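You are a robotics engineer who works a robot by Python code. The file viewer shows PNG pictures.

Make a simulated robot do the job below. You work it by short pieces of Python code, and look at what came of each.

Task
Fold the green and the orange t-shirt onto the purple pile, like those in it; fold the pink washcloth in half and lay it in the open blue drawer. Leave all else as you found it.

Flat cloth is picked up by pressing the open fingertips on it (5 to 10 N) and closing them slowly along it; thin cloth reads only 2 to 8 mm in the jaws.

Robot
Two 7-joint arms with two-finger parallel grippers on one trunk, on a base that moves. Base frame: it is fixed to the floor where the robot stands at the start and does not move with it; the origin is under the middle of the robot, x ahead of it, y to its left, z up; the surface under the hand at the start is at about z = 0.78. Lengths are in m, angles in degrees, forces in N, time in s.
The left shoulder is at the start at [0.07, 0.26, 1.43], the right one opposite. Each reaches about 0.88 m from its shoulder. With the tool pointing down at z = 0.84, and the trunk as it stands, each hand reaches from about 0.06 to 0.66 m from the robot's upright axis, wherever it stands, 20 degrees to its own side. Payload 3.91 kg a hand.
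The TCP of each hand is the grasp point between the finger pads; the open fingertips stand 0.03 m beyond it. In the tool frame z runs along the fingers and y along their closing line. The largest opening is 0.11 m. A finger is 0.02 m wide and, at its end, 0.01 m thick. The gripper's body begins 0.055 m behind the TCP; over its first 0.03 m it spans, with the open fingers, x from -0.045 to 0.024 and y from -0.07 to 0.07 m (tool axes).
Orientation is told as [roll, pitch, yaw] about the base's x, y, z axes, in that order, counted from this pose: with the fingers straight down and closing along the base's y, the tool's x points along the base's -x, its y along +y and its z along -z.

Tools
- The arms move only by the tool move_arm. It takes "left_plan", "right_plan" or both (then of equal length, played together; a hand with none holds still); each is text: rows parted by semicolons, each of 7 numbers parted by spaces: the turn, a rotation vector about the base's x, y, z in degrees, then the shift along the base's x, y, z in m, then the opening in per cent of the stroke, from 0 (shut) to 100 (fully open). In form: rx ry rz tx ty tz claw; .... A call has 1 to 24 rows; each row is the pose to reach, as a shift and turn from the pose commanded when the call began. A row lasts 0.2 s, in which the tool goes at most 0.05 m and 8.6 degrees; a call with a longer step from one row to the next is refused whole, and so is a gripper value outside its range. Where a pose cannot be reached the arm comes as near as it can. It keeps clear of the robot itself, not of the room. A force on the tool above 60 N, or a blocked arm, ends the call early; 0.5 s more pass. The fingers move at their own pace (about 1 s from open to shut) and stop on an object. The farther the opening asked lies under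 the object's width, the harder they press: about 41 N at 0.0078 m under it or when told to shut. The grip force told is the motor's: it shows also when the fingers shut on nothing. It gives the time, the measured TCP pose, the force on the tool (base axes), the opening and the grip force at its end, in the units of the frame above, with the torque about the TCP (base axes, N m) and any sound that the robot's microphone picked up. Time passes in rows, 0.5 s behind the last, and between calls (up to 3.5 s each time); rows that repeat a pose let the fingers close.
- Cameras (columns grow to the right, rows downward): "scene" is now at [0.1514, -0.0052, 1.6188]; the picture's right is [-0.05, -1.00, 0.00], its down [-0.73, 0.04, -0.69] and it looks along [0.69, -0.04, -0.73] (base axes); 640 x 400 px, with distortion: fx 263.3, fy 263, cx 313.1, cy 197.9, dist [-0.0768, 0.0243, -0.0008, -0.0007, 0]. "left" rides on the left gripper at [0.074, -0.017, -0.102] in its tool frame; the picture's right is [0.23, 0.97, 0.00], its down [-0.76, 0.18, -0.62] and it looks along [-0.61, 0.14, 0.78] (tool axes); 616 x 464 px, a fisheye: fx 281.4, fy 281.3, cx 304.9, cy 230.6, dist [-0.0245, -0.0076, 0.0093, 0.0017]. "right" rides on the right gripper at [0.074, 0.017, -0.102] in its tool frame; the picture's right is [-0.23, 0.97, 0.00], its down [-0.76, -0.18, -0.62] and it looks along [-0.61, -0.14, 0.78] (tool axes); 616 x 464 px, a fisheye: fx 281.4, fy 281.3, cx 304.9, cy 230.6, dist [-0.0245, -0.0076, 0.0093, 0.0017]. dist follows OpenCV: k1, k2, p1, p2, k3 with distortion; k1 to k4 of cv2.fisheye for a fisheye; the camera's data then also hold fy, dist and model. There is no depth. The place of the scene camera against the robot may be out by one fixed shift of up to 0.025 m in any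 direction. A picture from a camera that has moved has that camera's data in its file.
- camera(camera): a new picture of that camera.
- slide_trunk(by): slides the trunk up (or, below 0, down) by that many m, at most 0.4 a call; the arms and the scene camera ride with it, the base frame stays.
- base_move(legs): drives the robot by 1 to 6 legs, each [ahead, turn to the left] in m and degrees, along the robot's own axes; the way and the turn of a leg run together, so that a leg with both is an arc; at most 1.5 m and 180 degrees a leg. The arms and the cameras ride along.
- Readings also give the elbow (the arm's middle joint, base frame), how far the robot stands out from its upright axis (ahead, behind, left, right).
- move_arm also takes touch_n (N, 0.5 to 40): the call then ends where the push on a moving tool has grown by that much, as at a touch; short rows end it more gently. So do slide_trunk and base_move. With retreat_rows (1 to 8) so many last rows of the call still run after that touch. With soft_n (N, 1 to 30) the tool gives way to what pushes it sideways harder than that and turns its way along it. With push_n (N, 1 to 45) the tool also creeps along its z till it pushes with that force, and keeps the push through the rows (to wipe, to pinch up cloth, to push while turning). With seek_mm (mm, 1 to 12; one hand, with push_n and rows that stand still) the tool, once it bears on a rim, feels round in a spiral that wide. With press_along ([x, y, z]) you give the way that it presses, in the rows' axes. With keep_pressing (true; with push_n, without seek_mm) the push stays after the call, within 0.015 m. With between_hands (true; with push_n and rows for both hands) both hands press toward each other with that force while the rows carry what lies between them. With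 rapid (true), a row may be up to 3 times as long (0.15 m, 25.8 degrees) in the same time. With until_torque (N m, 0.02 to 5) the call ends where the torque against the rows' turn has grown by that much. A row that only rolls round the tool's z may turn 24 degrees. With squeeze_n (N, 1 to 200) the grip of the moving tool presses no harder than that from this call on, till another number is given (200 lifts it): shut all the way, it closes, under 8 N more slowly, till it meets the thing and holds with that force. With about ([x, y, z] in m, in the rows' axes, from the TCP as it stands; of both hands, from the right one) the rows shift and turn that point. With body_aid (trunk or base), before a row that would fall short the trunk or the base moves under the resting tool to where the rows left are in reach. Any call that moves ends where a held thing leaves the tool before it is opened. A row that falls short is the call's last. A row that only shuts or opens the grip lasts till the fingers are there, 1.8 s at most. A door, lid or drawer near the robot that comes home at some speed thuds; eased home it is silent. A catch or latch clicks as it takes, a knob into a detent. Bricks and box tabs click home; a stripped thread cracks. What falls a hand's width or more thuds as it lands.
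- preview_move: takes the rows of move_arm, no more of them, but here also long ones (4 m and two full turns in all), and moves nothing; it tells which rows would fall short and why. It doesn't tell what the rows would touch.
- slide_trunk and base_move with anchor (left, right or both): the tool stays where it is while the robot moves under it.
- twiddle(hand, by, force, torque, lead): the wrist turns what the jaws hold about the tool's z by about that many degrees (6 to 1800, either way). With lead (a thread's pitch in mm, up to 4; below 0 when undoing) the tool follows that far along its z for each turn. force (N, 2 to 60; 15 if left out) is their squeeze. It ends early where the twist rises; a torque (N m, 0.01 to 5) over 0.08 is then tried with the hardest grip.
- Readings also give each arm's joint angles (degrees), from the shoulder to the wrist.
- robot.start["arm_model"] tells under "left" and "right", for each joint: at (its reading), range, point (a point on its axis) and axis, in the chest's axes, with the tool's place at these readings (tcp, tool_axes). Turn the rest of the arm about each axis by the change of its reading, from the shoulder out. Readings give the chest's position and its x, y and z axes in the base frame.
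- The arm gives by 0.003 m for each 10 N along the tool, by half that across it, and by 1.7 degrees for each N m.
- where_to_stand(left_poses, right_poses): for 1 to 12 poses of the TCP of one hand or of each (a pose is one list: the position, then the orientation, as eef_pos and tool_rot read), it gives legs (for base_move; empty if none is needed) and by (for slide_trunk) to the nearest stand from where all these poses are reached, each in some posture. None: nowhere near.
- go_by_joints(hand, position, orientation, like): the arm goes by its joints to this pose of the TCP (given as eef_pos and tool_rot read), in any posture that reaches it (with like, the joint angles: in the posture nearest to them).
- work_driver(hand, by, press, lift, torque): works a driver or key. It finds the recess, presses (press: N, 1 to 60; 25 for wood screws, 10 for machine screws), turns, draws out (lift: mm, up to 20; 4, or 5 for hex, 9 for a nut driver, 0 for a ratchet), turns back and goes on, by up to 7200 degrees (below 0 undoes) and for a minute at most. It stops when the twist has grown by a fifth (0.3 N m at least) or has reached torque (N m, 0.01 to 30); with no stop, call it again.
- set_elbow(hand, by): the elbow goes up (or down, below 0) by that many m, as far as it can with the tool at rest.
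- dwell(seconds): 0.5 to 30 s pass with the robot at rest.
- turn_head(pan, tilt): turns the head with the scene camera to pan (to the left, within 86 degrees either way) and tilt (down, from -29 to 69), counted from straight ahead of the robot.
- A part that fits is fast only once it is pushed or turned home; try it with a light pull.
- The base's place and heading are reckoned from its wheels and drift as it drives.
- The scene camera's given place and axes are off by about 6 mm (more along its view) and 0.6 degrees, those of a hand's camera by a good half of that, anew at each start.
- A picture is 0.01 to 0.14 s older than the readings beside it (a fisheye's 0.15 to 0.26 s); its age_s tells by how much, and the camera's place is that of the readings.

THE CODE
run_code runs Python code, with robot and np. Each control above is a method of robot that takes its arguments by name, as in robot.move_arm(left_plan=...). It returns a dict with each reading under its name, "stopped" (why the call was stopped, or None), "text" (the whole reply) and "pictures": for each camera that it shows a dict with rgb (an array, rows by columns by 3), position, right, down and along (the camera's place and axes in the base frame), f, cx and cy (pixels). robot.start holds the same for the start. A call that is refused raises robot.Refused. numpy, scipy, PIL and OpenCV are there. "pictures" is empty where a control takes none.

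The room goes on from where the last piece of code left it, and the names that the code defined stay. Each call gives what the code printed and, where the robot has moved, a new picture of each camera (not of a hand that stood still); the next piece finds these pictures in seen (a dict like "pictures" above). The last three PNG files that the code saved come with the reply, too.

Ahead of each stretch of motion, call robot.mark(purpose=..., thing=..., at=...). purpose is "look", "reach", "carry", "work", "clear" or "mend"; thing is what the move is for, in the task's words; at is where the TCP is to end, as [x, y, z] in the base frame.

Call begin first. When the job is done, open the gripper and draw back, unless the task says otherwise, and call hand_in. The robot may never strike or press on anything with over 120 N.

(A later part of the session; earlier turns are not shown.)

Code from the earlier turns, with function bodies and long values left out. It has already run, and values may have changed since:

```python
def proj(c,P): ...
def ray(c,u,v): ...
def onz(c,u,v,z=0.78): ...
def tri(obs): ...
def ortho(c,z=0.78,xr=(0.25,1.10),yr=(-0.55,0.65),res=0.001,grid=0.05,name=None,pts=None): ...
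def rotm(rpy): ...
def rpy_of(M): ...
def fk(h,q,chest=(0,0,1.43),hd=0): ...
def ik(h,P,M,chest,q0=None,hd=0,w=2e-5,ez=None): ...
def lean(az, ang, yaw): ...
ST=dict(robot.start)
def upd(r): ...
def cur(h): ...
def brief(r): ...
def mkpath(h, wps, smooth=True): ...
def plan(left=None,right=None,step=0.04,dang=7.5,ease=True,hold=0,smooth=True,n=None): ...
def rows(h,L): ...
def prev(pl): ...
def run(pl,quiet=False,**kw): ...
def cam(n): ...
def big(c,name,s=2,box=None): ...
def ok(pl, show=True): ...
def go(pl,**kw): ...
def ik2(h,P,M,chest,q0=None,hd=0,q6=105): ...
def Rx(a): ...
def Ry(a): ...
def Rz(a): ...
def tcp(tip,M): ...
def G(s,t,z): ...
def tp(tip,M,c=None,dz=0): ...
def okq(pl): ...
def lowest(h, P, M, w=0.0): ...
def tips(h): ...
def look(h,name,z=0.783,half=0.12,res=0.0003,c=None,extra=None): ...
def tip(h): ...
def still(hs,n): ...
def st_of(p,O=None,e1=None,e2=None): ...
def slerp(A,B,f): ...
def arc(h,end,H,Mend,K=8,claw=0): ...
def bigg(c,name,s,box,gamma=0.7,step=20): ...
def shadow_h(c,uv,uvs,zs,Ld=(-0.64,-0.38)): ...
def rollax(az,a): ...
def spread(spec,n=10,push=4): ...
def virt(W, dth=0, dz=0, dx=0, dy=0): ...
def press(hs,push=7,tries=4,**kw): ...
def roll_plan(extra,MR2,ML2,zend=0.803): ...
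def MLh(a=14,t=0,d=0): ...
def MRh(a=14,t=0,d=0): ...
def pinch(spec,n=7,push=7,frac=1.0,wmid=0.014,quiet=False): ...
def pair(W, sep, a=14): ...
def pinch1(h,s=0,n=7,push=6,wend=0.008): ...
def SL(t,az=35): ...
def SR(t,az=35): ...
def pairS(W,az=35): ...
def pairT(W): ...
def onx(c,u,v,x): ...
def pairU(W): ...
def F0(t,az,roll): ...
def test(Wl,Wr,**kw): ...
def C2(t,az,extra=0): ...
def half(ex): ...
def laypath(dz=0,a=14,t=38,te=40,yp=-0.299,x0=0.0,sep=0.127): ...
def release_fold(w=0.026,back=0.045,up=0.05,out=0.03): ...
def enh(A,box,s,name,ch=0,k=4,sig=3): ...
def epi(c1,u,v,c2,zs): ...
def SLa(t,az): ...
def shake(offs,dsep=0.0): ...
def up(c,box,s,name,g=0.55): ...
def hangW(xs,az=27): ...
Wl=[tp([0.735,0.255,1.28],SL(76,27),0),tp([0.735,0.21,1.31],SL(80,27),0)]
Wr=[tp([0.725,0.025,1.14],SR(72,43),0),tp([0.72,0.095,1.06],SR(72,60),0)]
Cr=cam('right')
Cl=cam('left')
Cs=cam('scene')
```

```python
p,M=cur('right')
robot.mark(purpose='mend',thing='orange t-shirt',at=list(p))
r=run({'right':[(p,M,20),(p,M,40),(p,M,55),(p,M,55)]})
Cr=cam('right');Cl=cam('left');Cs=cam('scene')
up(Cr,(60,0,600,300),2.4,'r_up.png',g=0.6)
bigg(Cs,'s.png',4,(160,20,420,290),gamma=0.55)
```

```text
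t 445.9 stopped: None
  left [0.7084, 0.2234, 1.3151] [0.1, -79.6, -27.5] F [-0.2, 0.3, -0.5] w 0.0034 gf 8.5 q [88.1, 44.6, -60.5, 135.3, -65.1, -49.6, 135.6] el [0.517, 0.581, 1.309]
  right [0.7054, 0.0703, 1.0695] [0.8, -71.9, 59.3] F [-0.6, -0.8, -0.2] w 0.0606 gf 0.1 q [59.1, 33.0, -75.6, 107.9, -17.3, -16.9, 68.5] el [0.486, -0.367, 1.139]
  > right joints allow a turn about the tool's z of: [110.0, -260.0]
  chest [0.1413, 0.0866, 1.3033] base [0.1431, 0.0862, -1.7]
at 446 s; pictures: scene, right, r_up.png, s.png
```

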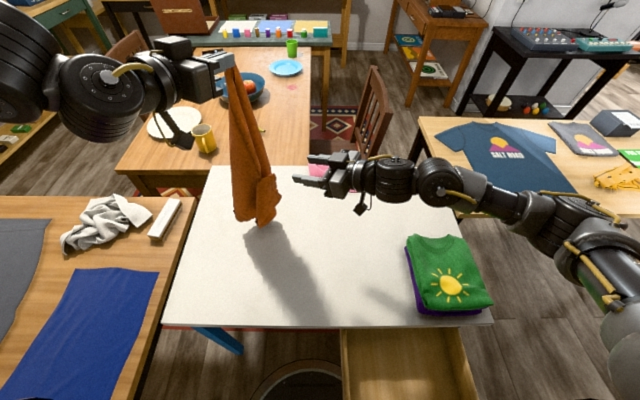

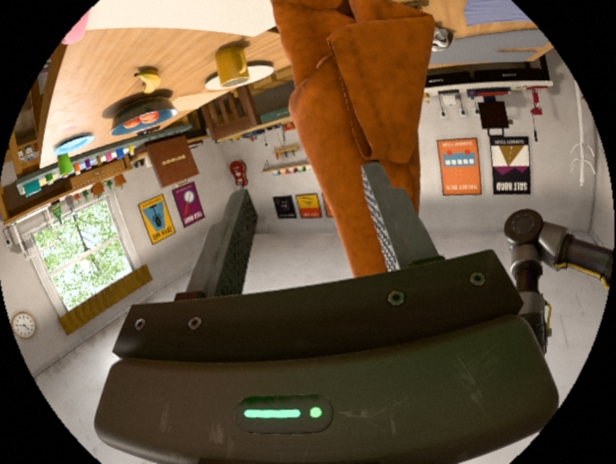

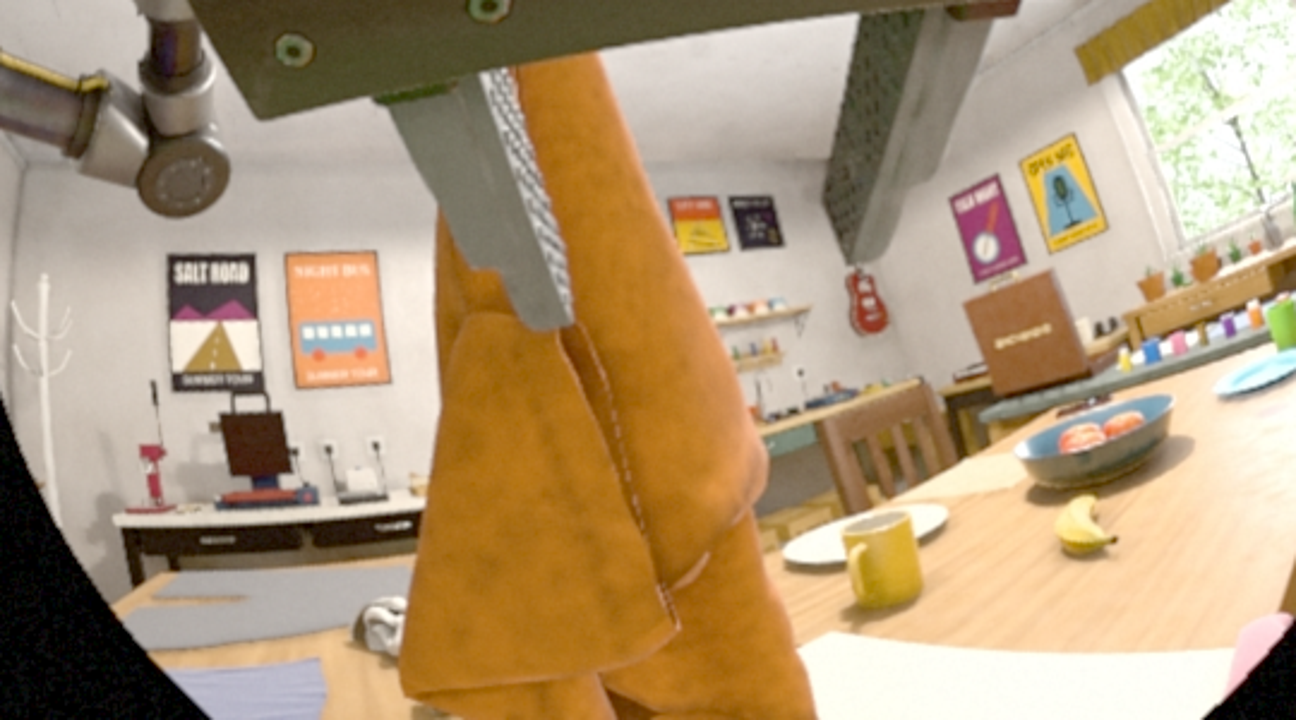

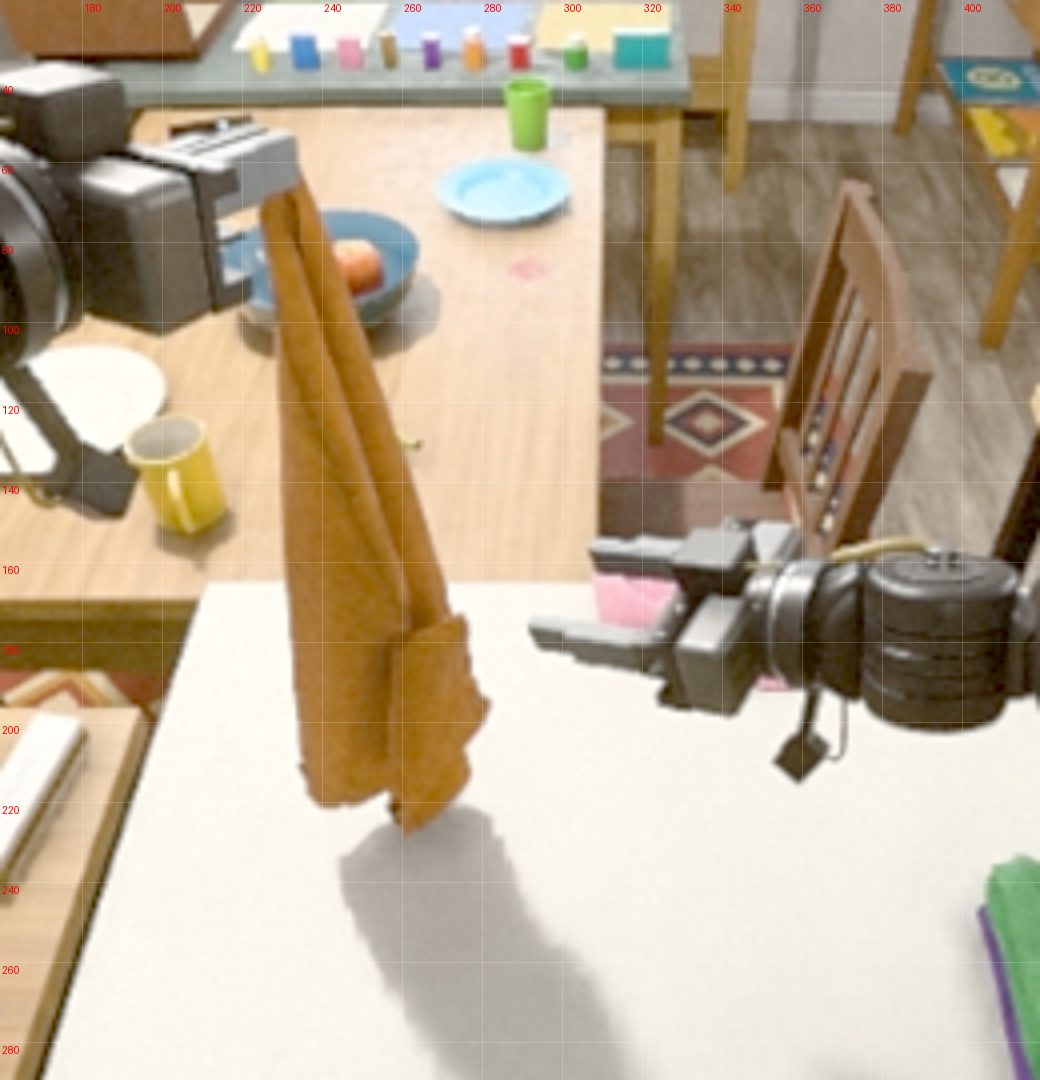

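```python
Cr=cam('right');Cl=cam('left');Cs=cam('scene')
up(Cr,(200,0,520,300),3.2,'r_up.png',g=0.6)
bigg(Cs,'s.png',5,(190,40,350,250),gamma=0.55)
up(Cl,(150,0,470,240),3,'l_up.png',g=0.6)
```

```text
at 450 s; pictures: r_up.png, s.png, l_up.png
```

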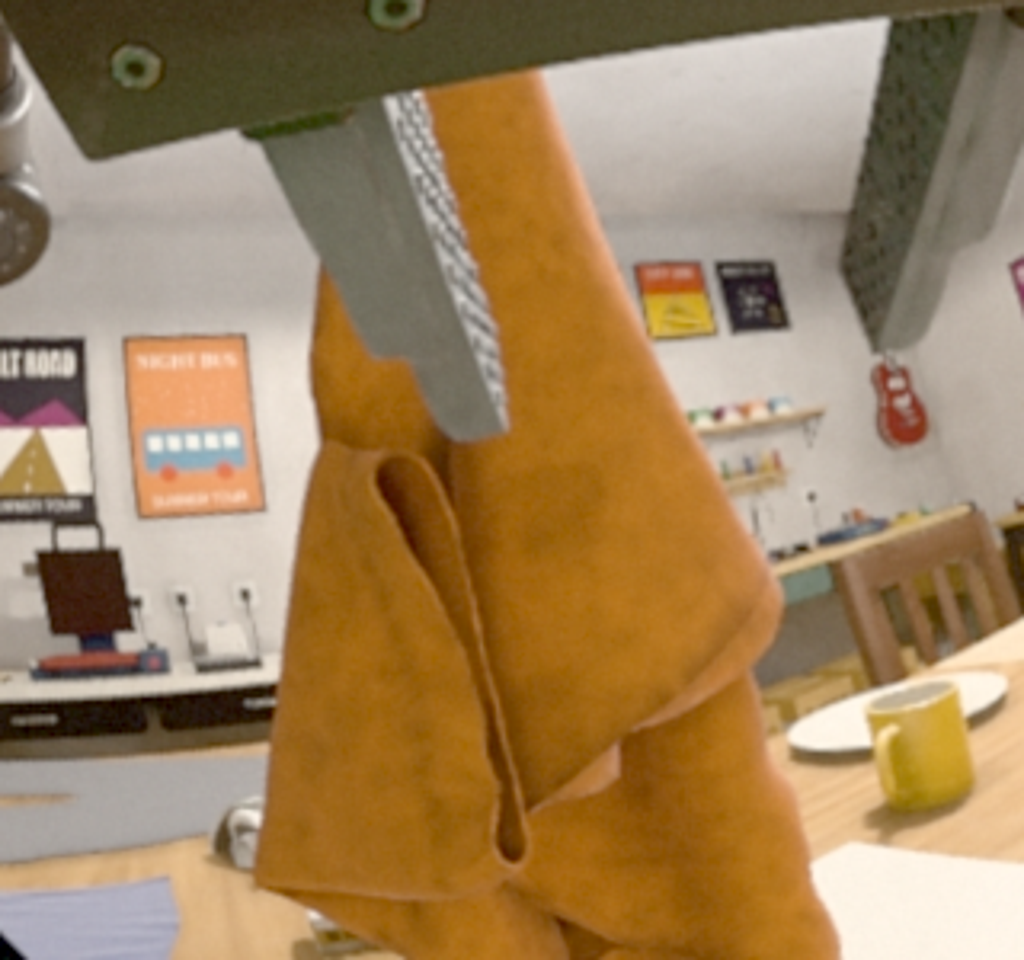

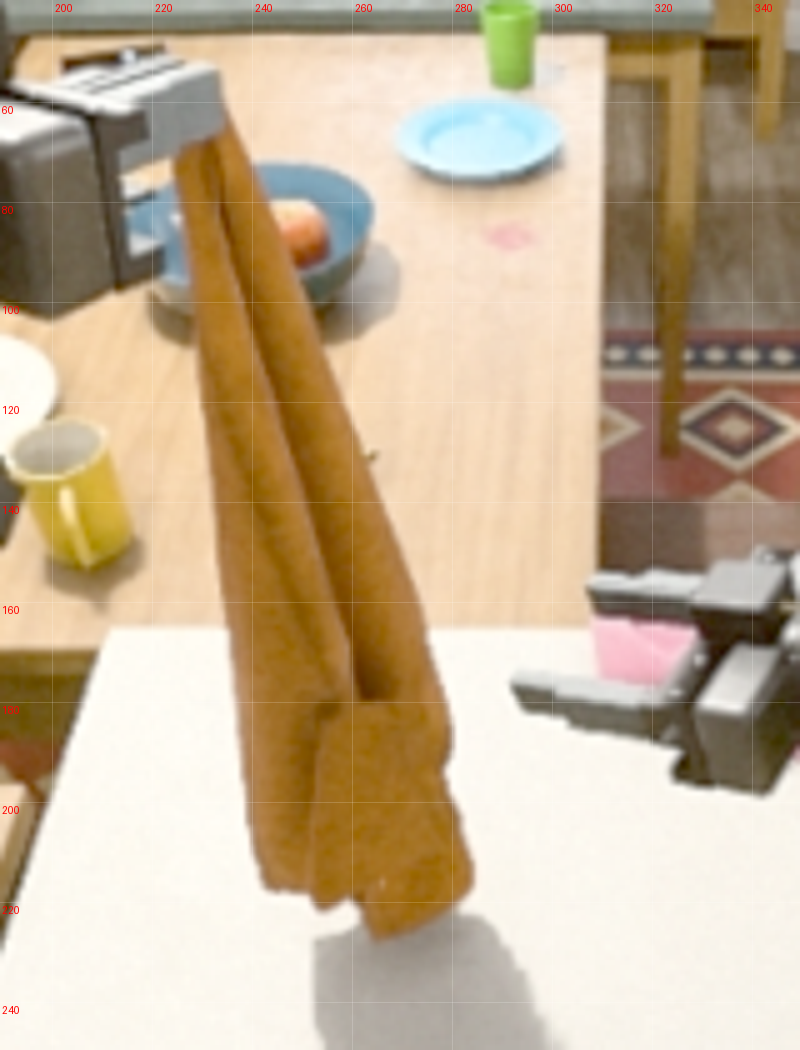

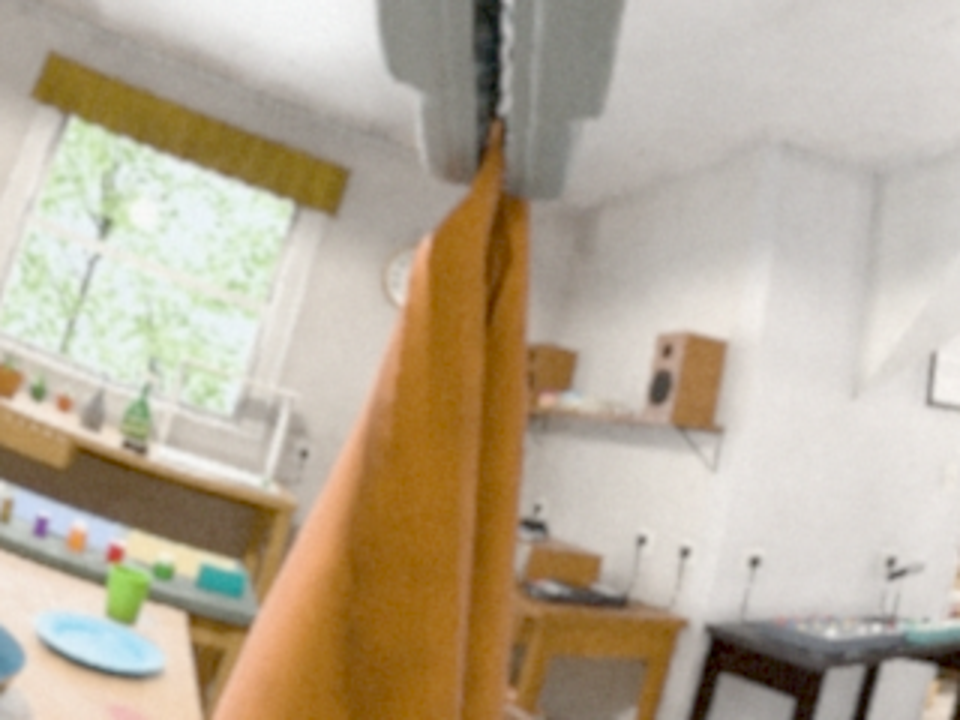

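```python
Cr2=cam('right');Cs2=cam('scene')
up(Cr2,(230,0,450,200),5,'r_up.png',g=0.6)
bigg(Cs2,'s.png',10,(225,140,305,235),gamma=0.55,step=10)
B=tip('left');print(B)
for (u,v),(a,b) in (((277.8,112.5),(280,189)),((520-400/3.2,300-455/3.2),(270,180)),((520-512/3.2,300-862/3.2),(284,214)),((520-262/3.2,300-885/3.2),(264,227))):
    P,e=tri([(Cr,u,v),(Cs,a,b)]); print(P,e,np.linalg.norm(P-B))
enh(np.ascontiguousarray(Cr2['rgb'][::-1,::-1]),(616-450,464-200,616-230,464),5,'r_e.png',k=5)
```

```text
[0.735 0.21  1.31 ]
[0.727 0.135 0.997] [array([ 31.6, -29.4]), array([  5.4, -10.2])] 0.3210960828321936
[0.683 0.162 1.053] [array([ 6.9, -7.2]), array([ 0.9, -3. ])] 0.2660087318151506
[0.669 0.139 0.962] [array([ 20.3, -21.2]), array([ 0.4, -7.9])] 0.36103573782005727
[0.63  0.189 0.955] [array([ 10.9, -11.2]), array([-0.8, -5.4])] 0.37016701486829956
at 453 s; pictures: r_up.png, s.png, r_e.png
```

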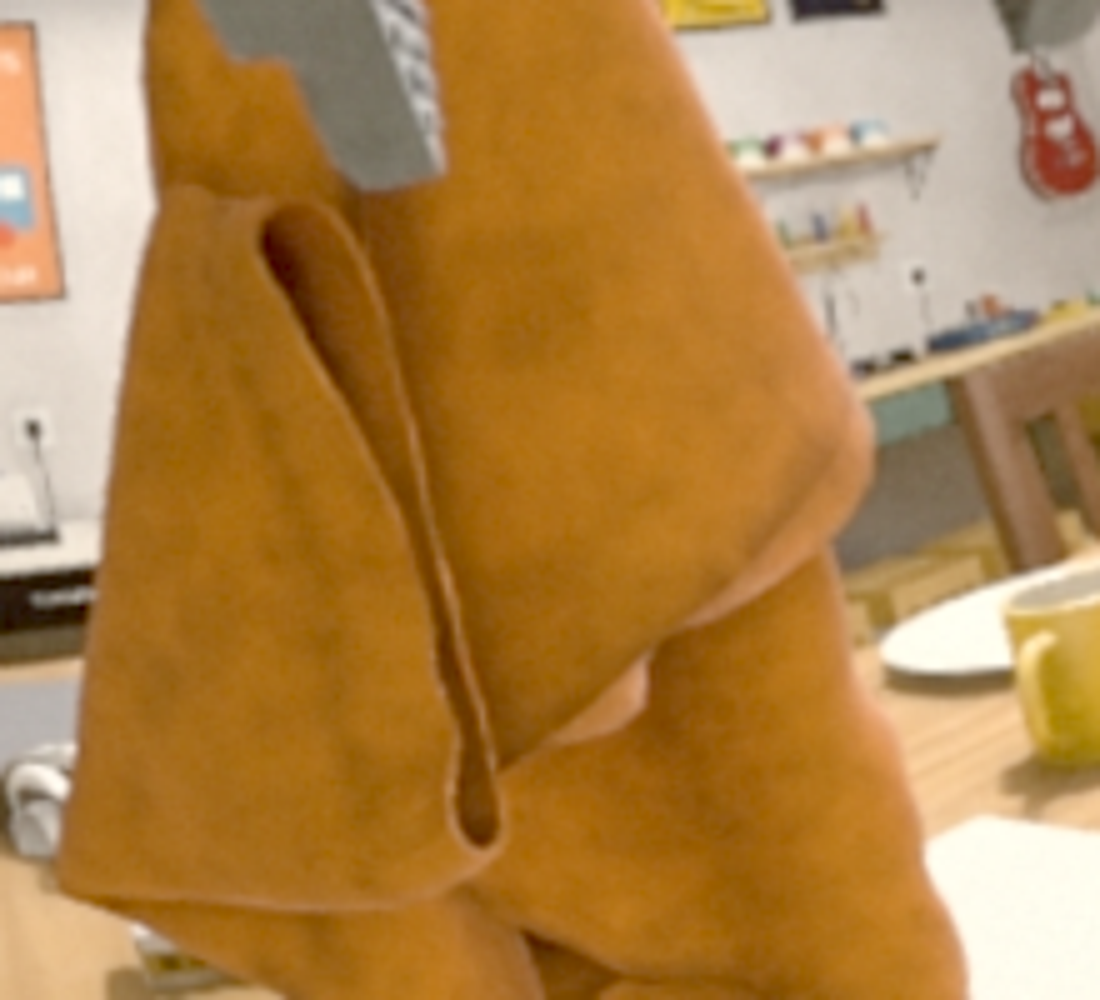

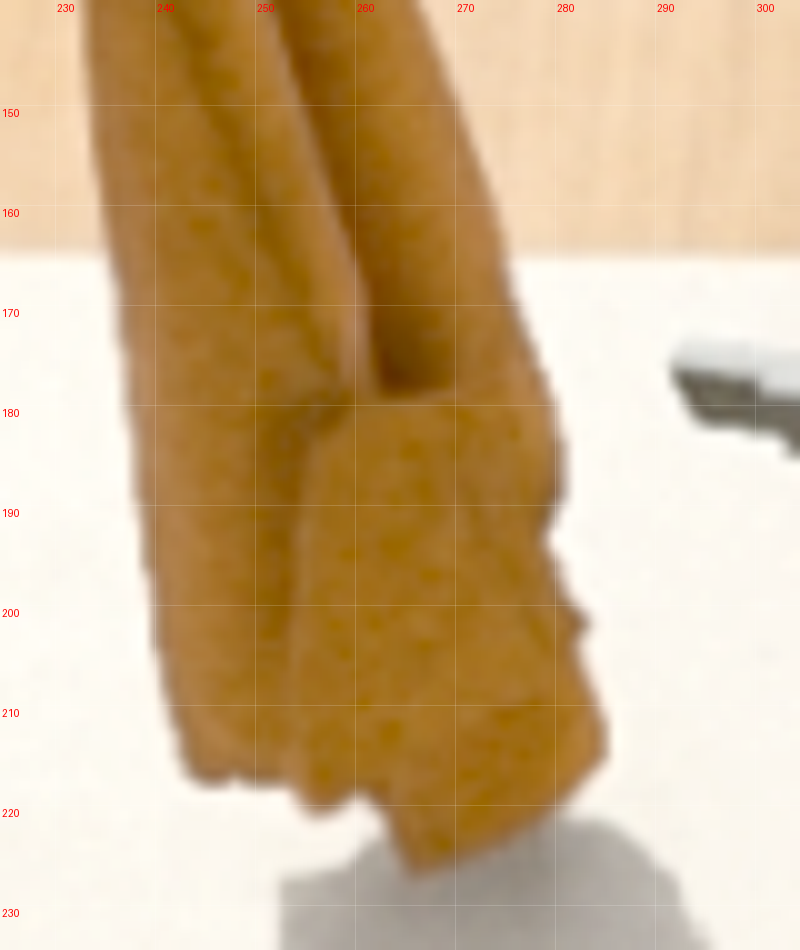

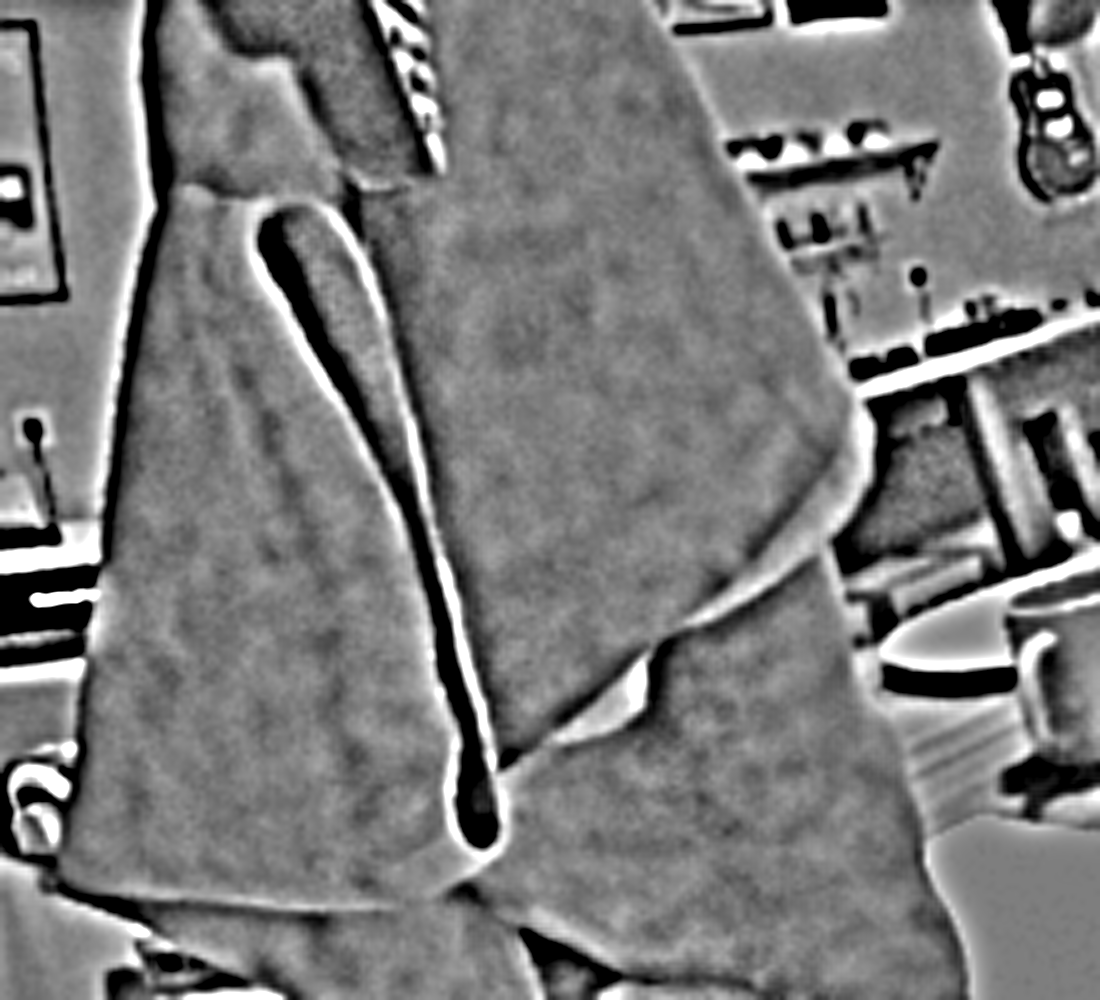

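```python
def epi(Ca,u,v,Cb,ds):
    d=ray(Ca,u,v); d=d/np.linalg.norm(d)
    for t in ds:
        P=Ca['position']+t*d; print('  ',round(t,3),P,np.round(proj(Cb,P),1),'dB %.3f'%np.linalg.norm(P-B))
print('corner'); epi(Cr2,276,112,Cs2,np.arange(0.14,0.28,0.015))
print('sleeve top'); epi(Cr2,450-300/5,200-200/5,Cs2,np.arange(0.12,0.24,0.02))
print('sleeve bot'); epi(Cr2,450-480/5,200-850/5,Cs2,np.arange(0.12,0.24,0.02))
print('shoulder'); epi(Cr2,450-62/5,200-885/5,Cs2,np.arange(0.16,0.28,0.02))
print('bump2'); epi(Cr2,450-645/5,200-700/5,Cs2,np.arange(0.16,0.32,0.02))
for h in ('left','right'):
    print(h,[np.round(proj(Cs2,t),1) for t in tips(h)[::2]])
```

```text
corner
   0.14 [0.718 0.084 1.016] [306.  175.7] dB 0.320
   0.155 [0.727 0.096 1.015] [301.1 173.4] dB 0.316
   0.17 [0.737 0.107 1.013] [296.4 171.2] dB 0.314
   0.185 [0.746 0.119 1.012] [291.8 169. ] dB 0.311
   0.2 [0.755 0.131 1.01 ] [287.2 166.8] dB 0.310
   0.215 [0.765 0.142 1.009] [282.8 164.7] dB 0.310
   0.23 [0.774 0.154 1.008] [278.4 162.7] dB 0.310
   0.245 [0.783 0.166 1.006] [274.2 160.7] dB 0.311
   0.26 [0.793 0.177 1.005] [270.  158.7] dB 0.312
   0.275 [0.802 0.189 1.003] [265.9 156.8] dB 0.315
sleeve top
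   0.12 [0.668 0.088 1.048] [304.3 182.7] dB 0.297
   0.14 [0.674 0.107 1.051] [295.7 180. ] dB 0.285
   0.16 [0.68  0.126 1.053] [287.1 177.2] dB 0.275
   0.18 [0.687 0.144 1.056] [278.6 174.5] dB 0.266
   0.2 [0.693 0.163 1.059] [270.1 171.8] dB 0.258
   0.22 [0.699 0.182 1.062] [261.7 169. ] dB 0.251
sleeve bot
   0.12 [0.669 0.082 0.991] [307.3 198.2] dB 0.349
   0.14 [0.675 0.1   0.985] [299.9 198. ] dB 0.348
   0.16 [0.681 0.118 0.978] [292.6 197.8] dB 0.348
   0.18 [0.688 0.136 0.972] [285.6 197.6] dB 0.349
   0.2 [0.694 0.154 0.965] [278.7 197.4] dB 0.351
   0.22 [0.7   0.172 0.959] [272.1 197.2] dB 0.355
shoulder
   0.16 [0.638 0.128 0.982] [288.1 211.7] dB 0.352
   0.18 [0.639 0.147 0.976] [280.1 213.1] dB 0.353
   0.2 [0.64  0.166 0.97 ] [272.3 214.4] dB 0.356
   0.22 [0.64  0.185 0.964] [264.7 215.8] dB 0.359
   0.24 [0.641 0.204 0.958] [257.2 217.1] dB 0.364
   0.26 [0.642 0.223 0.952] [249.8 218.4] dB 0.370
   0.28 [0.643 0.242 0.946] [242.5 219.6] dB 0.377
bump2
   0.16 [0.703 0.113 0.991] [294.5 187.7] dB 0.335
   0.18 [0.712 0.13  0.986] [287.7 186.4] dB 0.334
   0.2 [0.721 0.147 0.981] [281.1 185.1] dB 0.335
   0.22 [0.729 0.165 0.976] [274.7 183.9] dB 0.336
   0.24 [0.738 0.182 0.972] [268.4 182.7] dB 0.339
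   0.26 [0.747 0.199 0.967] [262.4 181.5] dB 0.343
   0.28 [0.756 0.216 0.962] [256.5 180.4] dB 0.349
   0.3 [0.765 0.233 0.957] [250.7 179.3] dB 0.355
left [array([222. ,  39.1]), array([218.9,  51.6]), array([223.7,  39.4]), array([230.3,  54. ])]
right [array([292.5, 167.2]), array([293.1, 177. ]), array([305.9, 150.8]), array([310.4, 155.1])]
at 453 s; pictures: none, as the robot has not moved
```

```python
from scipy.optimize import least_squares
def fpt(h,s,x,y):
    p,M=cur(h); w=ST[h+'_grip_width']/2
    return p+M@np.array([x,s*(w+y),0.03])
obs=[(fpt('left',-1,-0.01,0.01),(233.5,54)),(fpt('left',-1,0.01,0.01),(234,66)),(fpt('right',1,-0.01,0.01),(291.5,176)),(fpt('right',1,0.01,0.01),(294,182)),(fpt('right',-1,-0.01,0),(307,158)),(fpt('right',-1,0.01,0),(310,162))]
def shc(C,d): D=dict(C); D['position']=np.array(C['position'])+d; return D
f=lambda d: np.r_[np.concatenate([proj(shc(Cs2,d),P)-uv for P,uv in obs]),d*40]
s=least_squares(f,np.zeros(3)); print(s.x,np.round(s.fun,1)); DS=s.x
Cq=shc(Cs2,DS)
print('corner'); epi(Cr2,276,112,Cq,np.arange(0.18,0.28,0.015))
print('sleeve top'); epi(Cr2,450-300/5,200-200/5,Cq,np.arange(0.16,0.24,0.02))
print('sleeve bot'); epi(Cr2,450-480/5,200-850/5,Cq,np.arange(0.16,0.24,0.02))
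print('shoulder'); epi(Cr2,450-62/5,200-885/5,Cq,np.arange(0.2,0.28,0.02))
print('bump2'); epi(Cr2,450-645/5,200-700/5,Cq,np.arange(0.18,0.3,0.02))
```

```text
[-0.003  0.002  0.022] [-0.3 -0.5  0.6  0.3  0.1 -0.2  0.5  0.4 -0.2 -1.2 -0.8  1.3 -0.1  0.1  0.9]
corner
   0.18 [0.743 0.115 1.012] [294.5 174.8] dB 0.312
   0.195 [0.752 0.127 1.011] [290.  172.6] dB 0.311
   0.21 [0.762 0.138 1.01 ] [285.6 170.5] dB 0.310
   0.225 [0.771 0.15  1.008] [281.4 168.5] dB 0.310
   0.24 [0.78  0.162 1.007] [277.2 166.4] dB 0.310
   0.255 [0.79  0.173 1.005] [273.1 164.5] dB 0.312
   0.27 [0.799 0.185 1.004] [269.  162.5] dB 0.314
sleeve top
   0.16 [0.68  0.126 1.053] [288.6 182.7] dB 0.275
   0.18 [0.687 0.144 1.056] [280.3 180. ] dB 0.266
   0.2 [0.693 0.163 1.059] [272.1 177.4] dB 0.258
   0.22 [0.699 0.182 1.062] [264.  174.7] dB 0.251
sleeve bot
   0.16 [0.681 0.118 0.978] [293.8 202.2] dB 0.348
   0.18 [0.688 0.136 0.972] [287.  201.9] dB 0.349
   0.2 [0.694 0.154 0.965] [280.3 201.7] dB 0.351
   0.22 [0.7   0.172 0.959] [273.8 201.4] dB 0.355
shoulder
   0.2 [0.64  0.166 0.97 ] [274.2 218.5] dB 0.356
   0.22 [0.64  0.185 0.964] [266.7 219.7] dB 0.359
   0.24 [0.641 0.204 0.958] [259.4 221. ] dB 0.364
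   0.26 [0.642 0.223 0.952] [252.2 222.2] dB 0.370
   0.28 [0.643 0.242 0.946] [245.1 223.4] dB 0.377
bump2
   0.18 [0.712 0.13  0.986] [289. 191.] dB 0.334
   0.2 [0.721 0.147 0.981] [282.6 189.7] dB 0.335
   0.22 [0.729 0.165 0.976] [276.3 188.4] dB 0.336
   0.24 [0.738 0.182 0.972] [270.2 187.2] dB 0.339
   0.26 [0.747 0.199 0.967] [264.3 186. ] dB 0.343
   0.28 [0.756 0.216 0.962] [258.5 184.9] dB 0.349
at 453 s; pictures: none, as the robot has not moved
```

```python
for az in (75,90,105):
    Wl=[tp([0.72,0.21,1.31],SL(80,(27+az)/2),0),tp([0.70,0.21,1.31],SL(80,az),0)]
    Wr=[tp([0.70,0.07,1.04],SR(75,66),55),tp([0.685,0.06,1.025],SR(78,72),55)]
    print(az); test(Wl,Wr)
```

```text
75
preview(8 rows): every row is in reach
90
preview(10 rows): every row is in reach
105
preview(12 rows): every row is in reach
at 453 s; pictures: scene
```

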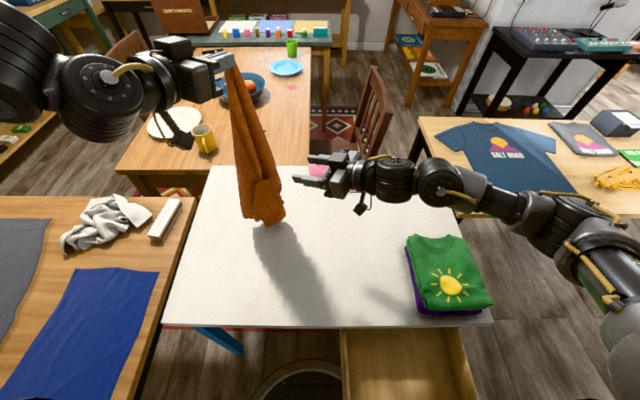

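```python
Wl=[tp([0.72,0.21,1.31],SL(80,62),0),tp([0.705,0.21,1.31],SL(80,100),0)]
Wr=[tp([0.705,0.07,1.04],SR(75,66),55),tp([0.69,0.06,1.025],SR(78,72),55)]
robot.mark(purpose='mend',thing='orange t-shirt hem corner',at=list(Wr[-1][0]))
r=go(plan(left=Wl,right=Wr,step=0.035,dang=7))
```

```text
t 456.3 stopped: None
  left [0.71, 0.2394, 1.3153] [0.2, -80.2, -100.0] F [-0.3, -0.1, -0.4] w 0.0034 gf 8.7 q [82.8, 45.6, -58.9, 86.6, -51.5, 53.1, 65.1] el [0.512, 0.586, 1.285]
  right [0.6807, 0.0326, 1.0311] [-0.1, -78.0, 72.0] F [-0.5, -1.1, -0.3] w 0.0606 gf 0.1 q [53.3, 38.6, -76.2, 102.2, -13.4, 6.6, 57.8] el [0.452, -0.397, 1.122]
  > left joints allow a turn about the tool's z of: [290.0, -120.0]
  > right joints allow a turn about the tool's z of: [120.0, -250.0]
  chest [0.141, 0.0866, 1.3044] base [0.1431, 0.0862, -1.7]
at 456 s; pictures: scene, right, left
```

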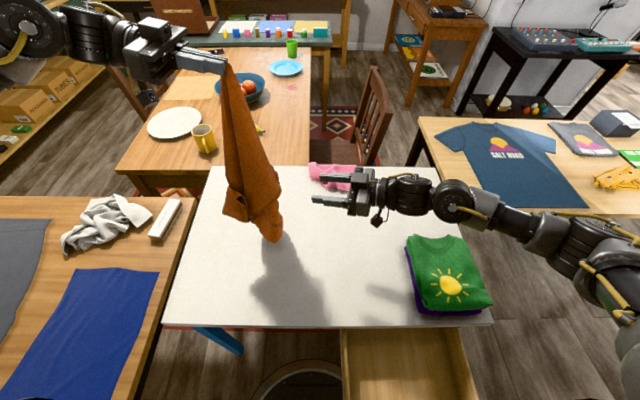

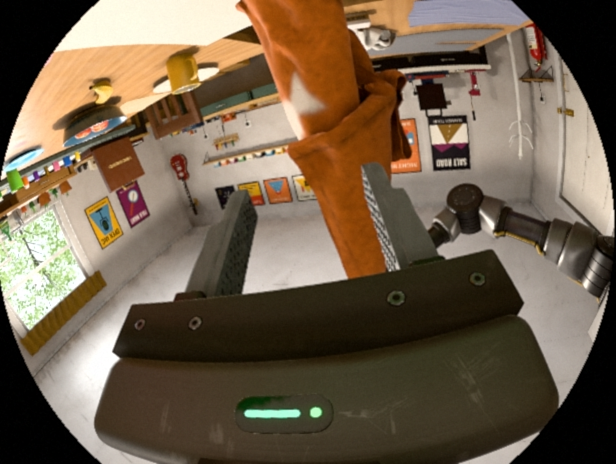

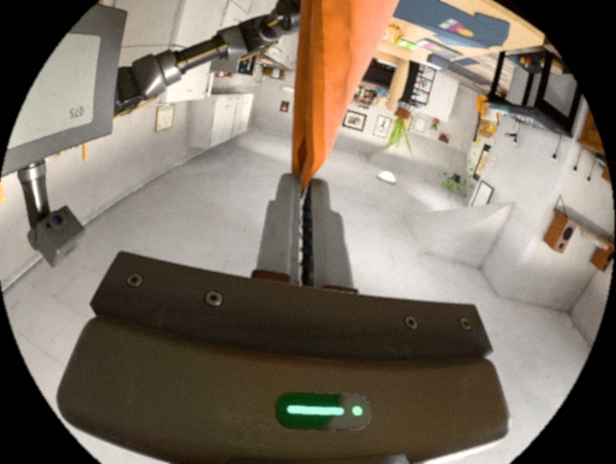

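```python
Cr=cam('right');Cs=shc(cam('scene'),DS)
up(Cr,(170,0,470,280),3.6,'r_up.png',g=0.6)
bigg(Cs,'s.png',6,(200,90,340,260),gamma=0.55,step=10)
B=tip('left');print(B)
```

```text
[0.705 0.21  1.31 ]
at 458 s; pictures: r_up.png, s.png
```

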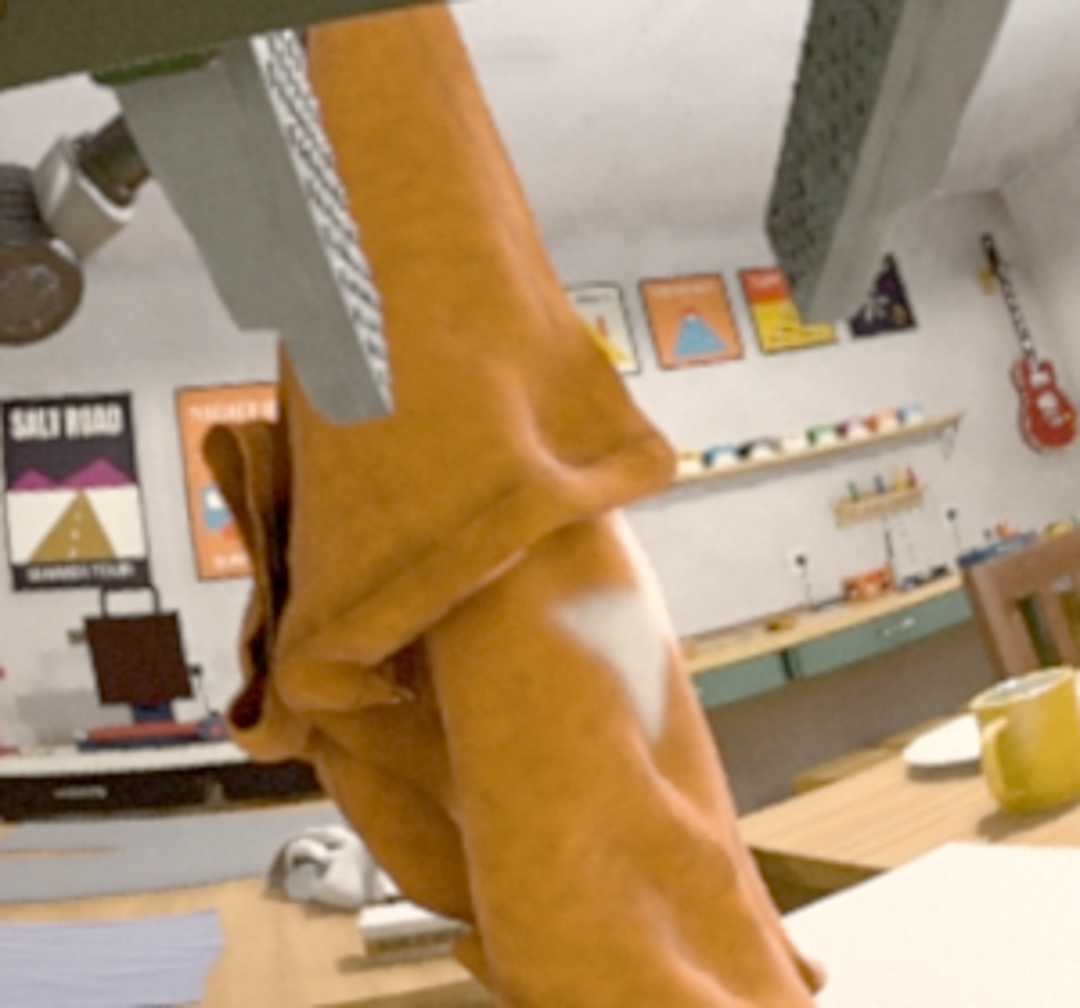

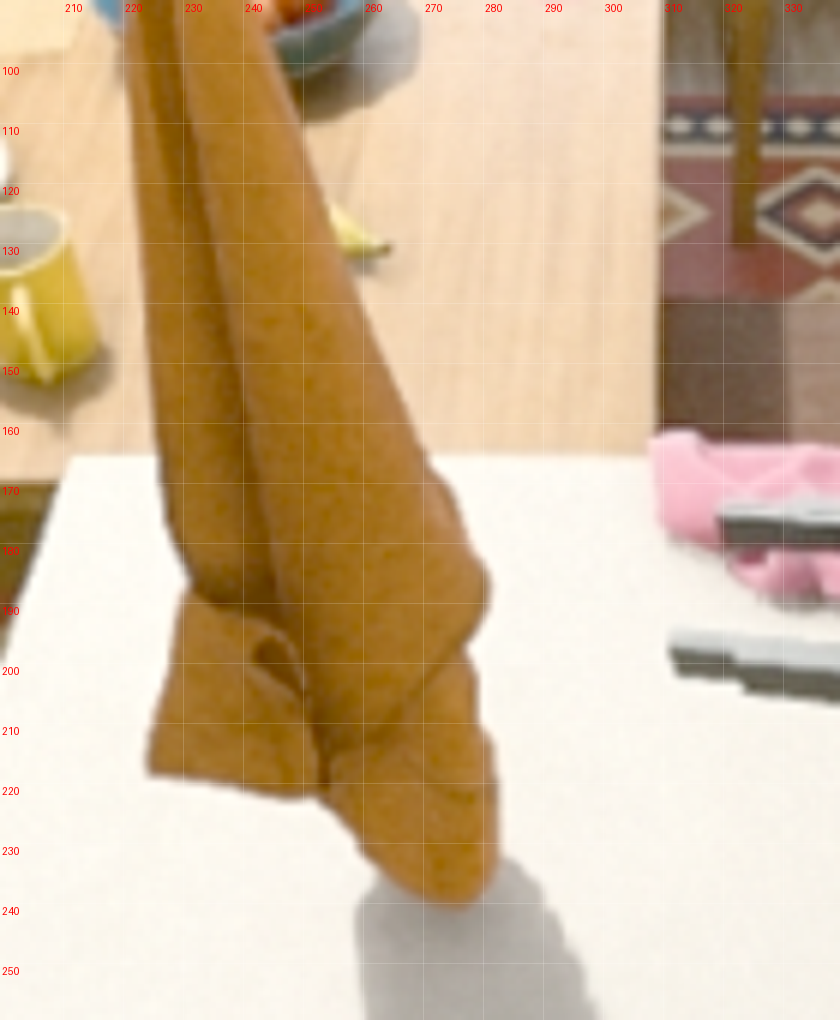

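```python
Cr=cam('right');Cs=shc(cam('scene'),DS)
bigg(dict(rgb=Cr['rgb']),'r.png',7,(260,70,410,220),gamma=0.6,step=10)
bigg(Cs,'s.png',12,(240,150,310,225),gamma=0.55,step=10)
print('corner'); epi(Cr,283,151,Cs,np.arange(0.19,0.32,0.015))
print('bump'); epi(Cr,470-560/3.6,280-490/3.6,Cs,np.arange(0.18,0.28,0.015))
print('near fold'); epi(Cr,470-285/3.6,280-680/3.6,Cs,np.arange(0.19,0.28,0.015))
```

```text
corner
   0.19 [0.716 0.096 1.008] [302.3 184.2] dB 0.324
   0.205 [0.723 0.109 1.01 ] [297.  181.7] dB 0.318
   0.22 [0.729 0.122 1.012] [291.8 179.2] dB 0.312
   0.235 [0.736 0.135 1.014] [286.5 176.8] dB 0.307
   0.25 [0.743 0.148 1.017] [281.4 174.3] dB 0.303
   0.265 [0.75  0.162 1.019] [276.2 171.9] dB 0.299
   0.28 [0.757 0.175 1.021] [271.1 169.5] dB 0.296
   0.295 [0.764 0.188 1.023] [266.1 167.1] dB 0.294
   0.31 [0.77  0.201 1.025] [261.  164.7] dB 0.292
bump
   0.18 [0.693 0.095 1.006] [302.6 191.7] dB 0.325
   0.195 [0.698 0.109 1.009] [296.9 189.6] dB 0.318
   0.21 [0.703 0.123 1.011] [291.2 187.5] dB 0.312
   0.225 [0.708 0.137 1.013] [285.6 185.4] dB 0.306
   0.24 [0.714 0.151 1.015] [280.  183.4] dB 0.301
   0.255 [0.719 0.165 1.018] [274.4 181.3] dB 0.297
   0.27 [0.724 0.178 1.02 ] [268.8 179.2] dB 0.293
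near fold
   0.19 [0.641 0.119 0.981] [293.4 215.1] dB 0.348
   0.205 [0.642 0.134 0.981] [287.2 214.9] dB 0.344
   0.22 [0.643 0.149 0.981] [281.  214.7] dB 0.340
   0.235 [0.644 0.164 0.981] [274.8 214.5] dB 0.338
   0.25 [0.645 0.178 0.982] [268.6 214.3] dB 0.336
   0.265 [0.646 0.193 0.982] [262.5 214.1] dB 0.334
   0.28 [0.647 0.208 0.982] [256.3 213.9] dB 0.333
at 458 s; pictures: r.png, s.png
```

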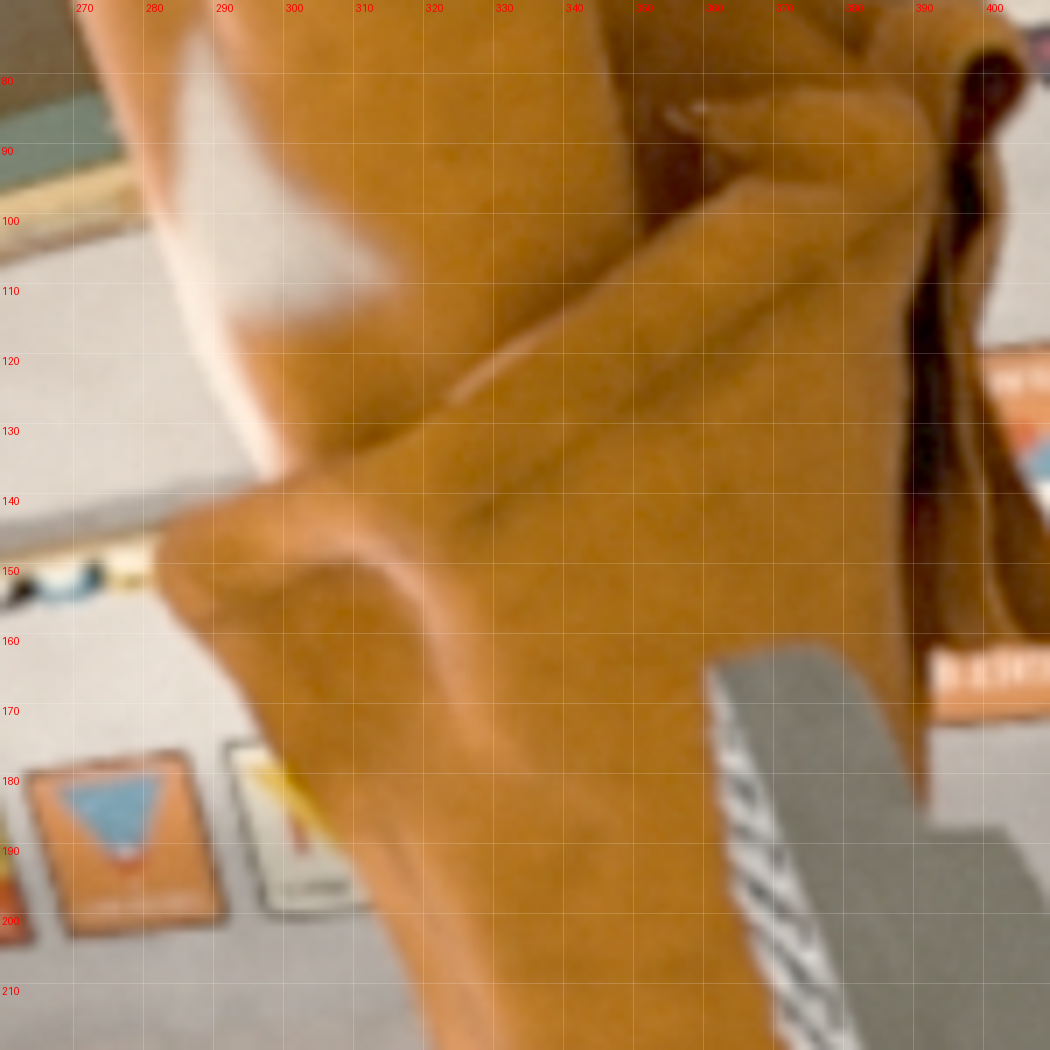

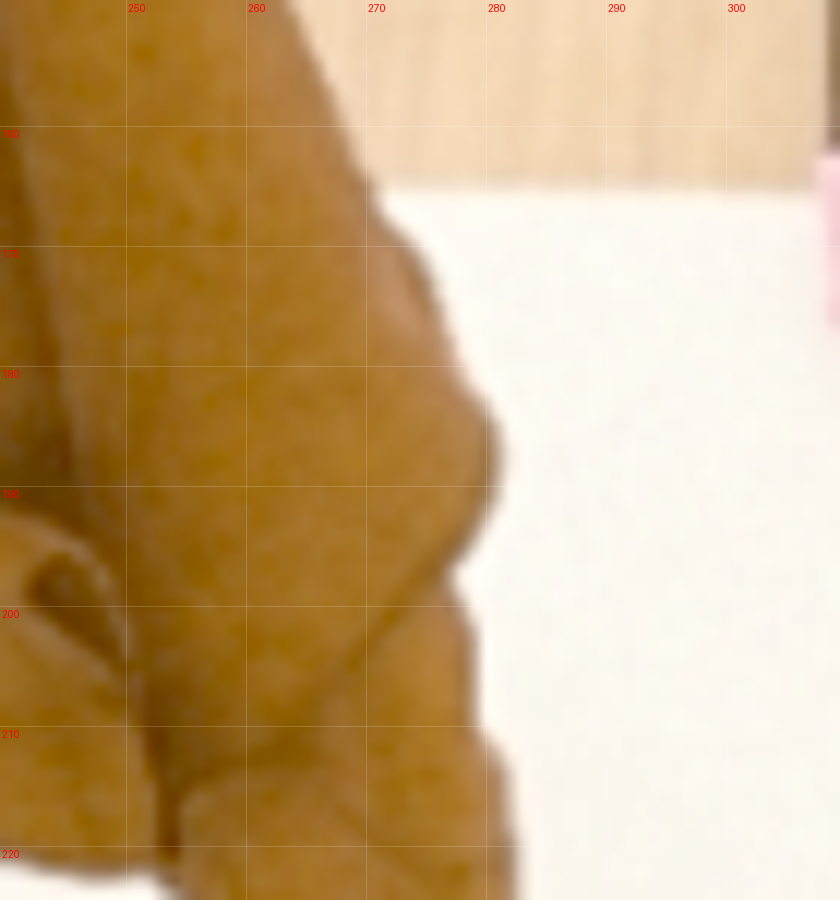

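```python
Wl=[tp([0.70,0.29,1.30],SL(80,98),0),tp([0.695,0.315,1.25],SL(78,96),0),tp([0.69,0.275,1.18],SL(76,94),0),tp([0.685,0.21,1.14],SL(74,92),0),tp([0.68,0.15,1.125],SL(72,90),0)]
Wr=[tp([0.685,0.055,1.0],SR(76,72),55),tp([0.68,0.05,0.97],SR(72,73),55),tp([0.67,0.045,0.93],SR(68,74),55),tp([0.655,0.04,0.895],SR(63,75),55),tp([0.645,0.035,0.87],SR(60,75),55)]
test(Wl,Wr); print(lowest('right',Wr[-1][0],Wr[-1][1]))
```

```text
preview(9 rows): every row is in reach
(np.float64(0.892), np.float64(0.847))
at 458 s; pictures: scene
```

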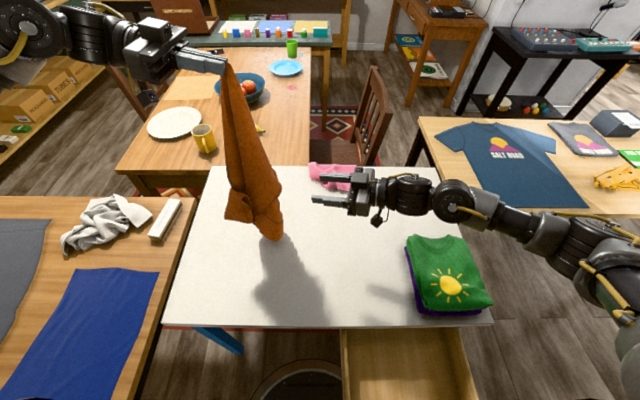

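```python
robot.mark(purpose='mend',thing='orange t-shirt hem corner',at=list(Wr[-1][0]))
r=go(plan(left=Wl,right=Wr,step=0.025))
```

```text
t 461.4 stopped: None
  left [0.6799, 0.1783, 1.134] [-1.3, -72.2, -88.9] F [-0.2, 0.3, -0.7] w 0.0034 gf 7.9 q [64.5, 45.8, -63.7, 102.7, -40.1, 25.6, 62.8] el [0.4901, 0.587, 1.193]
  right [0.6383, 0.01, 0.885] [-0.7, -60.0, 75.8] F [-0.5, -1.0, -0.1] w 0.0606 gf 0.1 q [51.2, 37.2, -86.9, 95.4, -18.5, 2.8, 49.8] el [0.446, -0.388, 1.104]
  > left joints allow a turn about the tool's z of: [250.0, -110.0]
  > right joints allow a turn about the tool's z of: [140.0, -240.0]
  chest [0.1412, 0.0869, 1.3033] base [0.1431, 0.0862, -1.7]
at 461 s; pictures: scene, right, left
```

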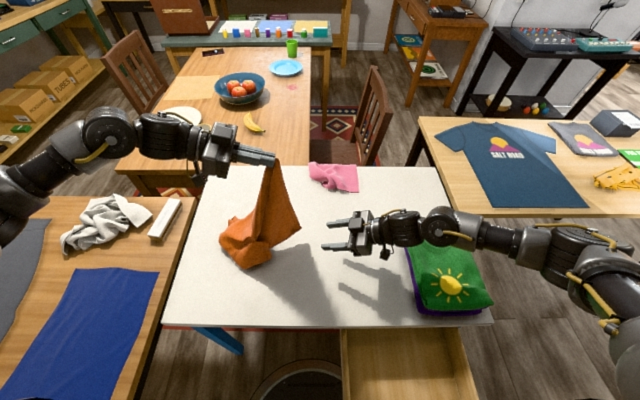

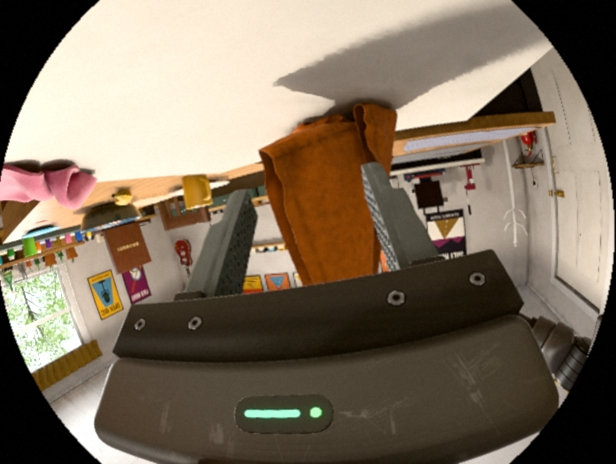

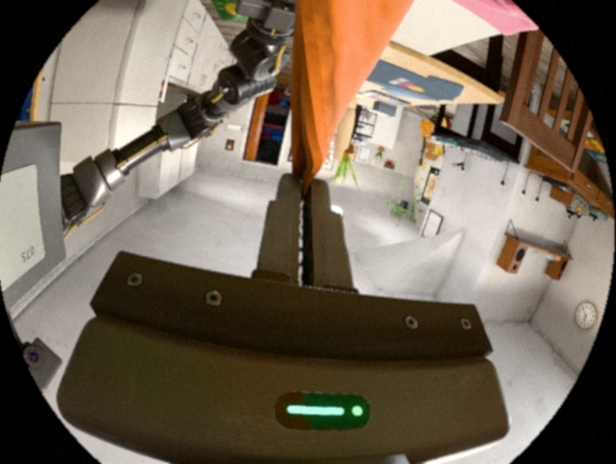

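```python
Cr=cam('right');Cs=shc(cam('scene'),DS)
up(Cr,(150,20,530,300),3.2,'r_up.png',g=0.6)
bigg(Cs,'s.png',6,(200,130,360,290),gamma=0.55,step=10)
B=tip('left');print(B)
```

```text
[0.68  0.15  1.125]
at 464 s; pictures: r_up.png, s.png
```

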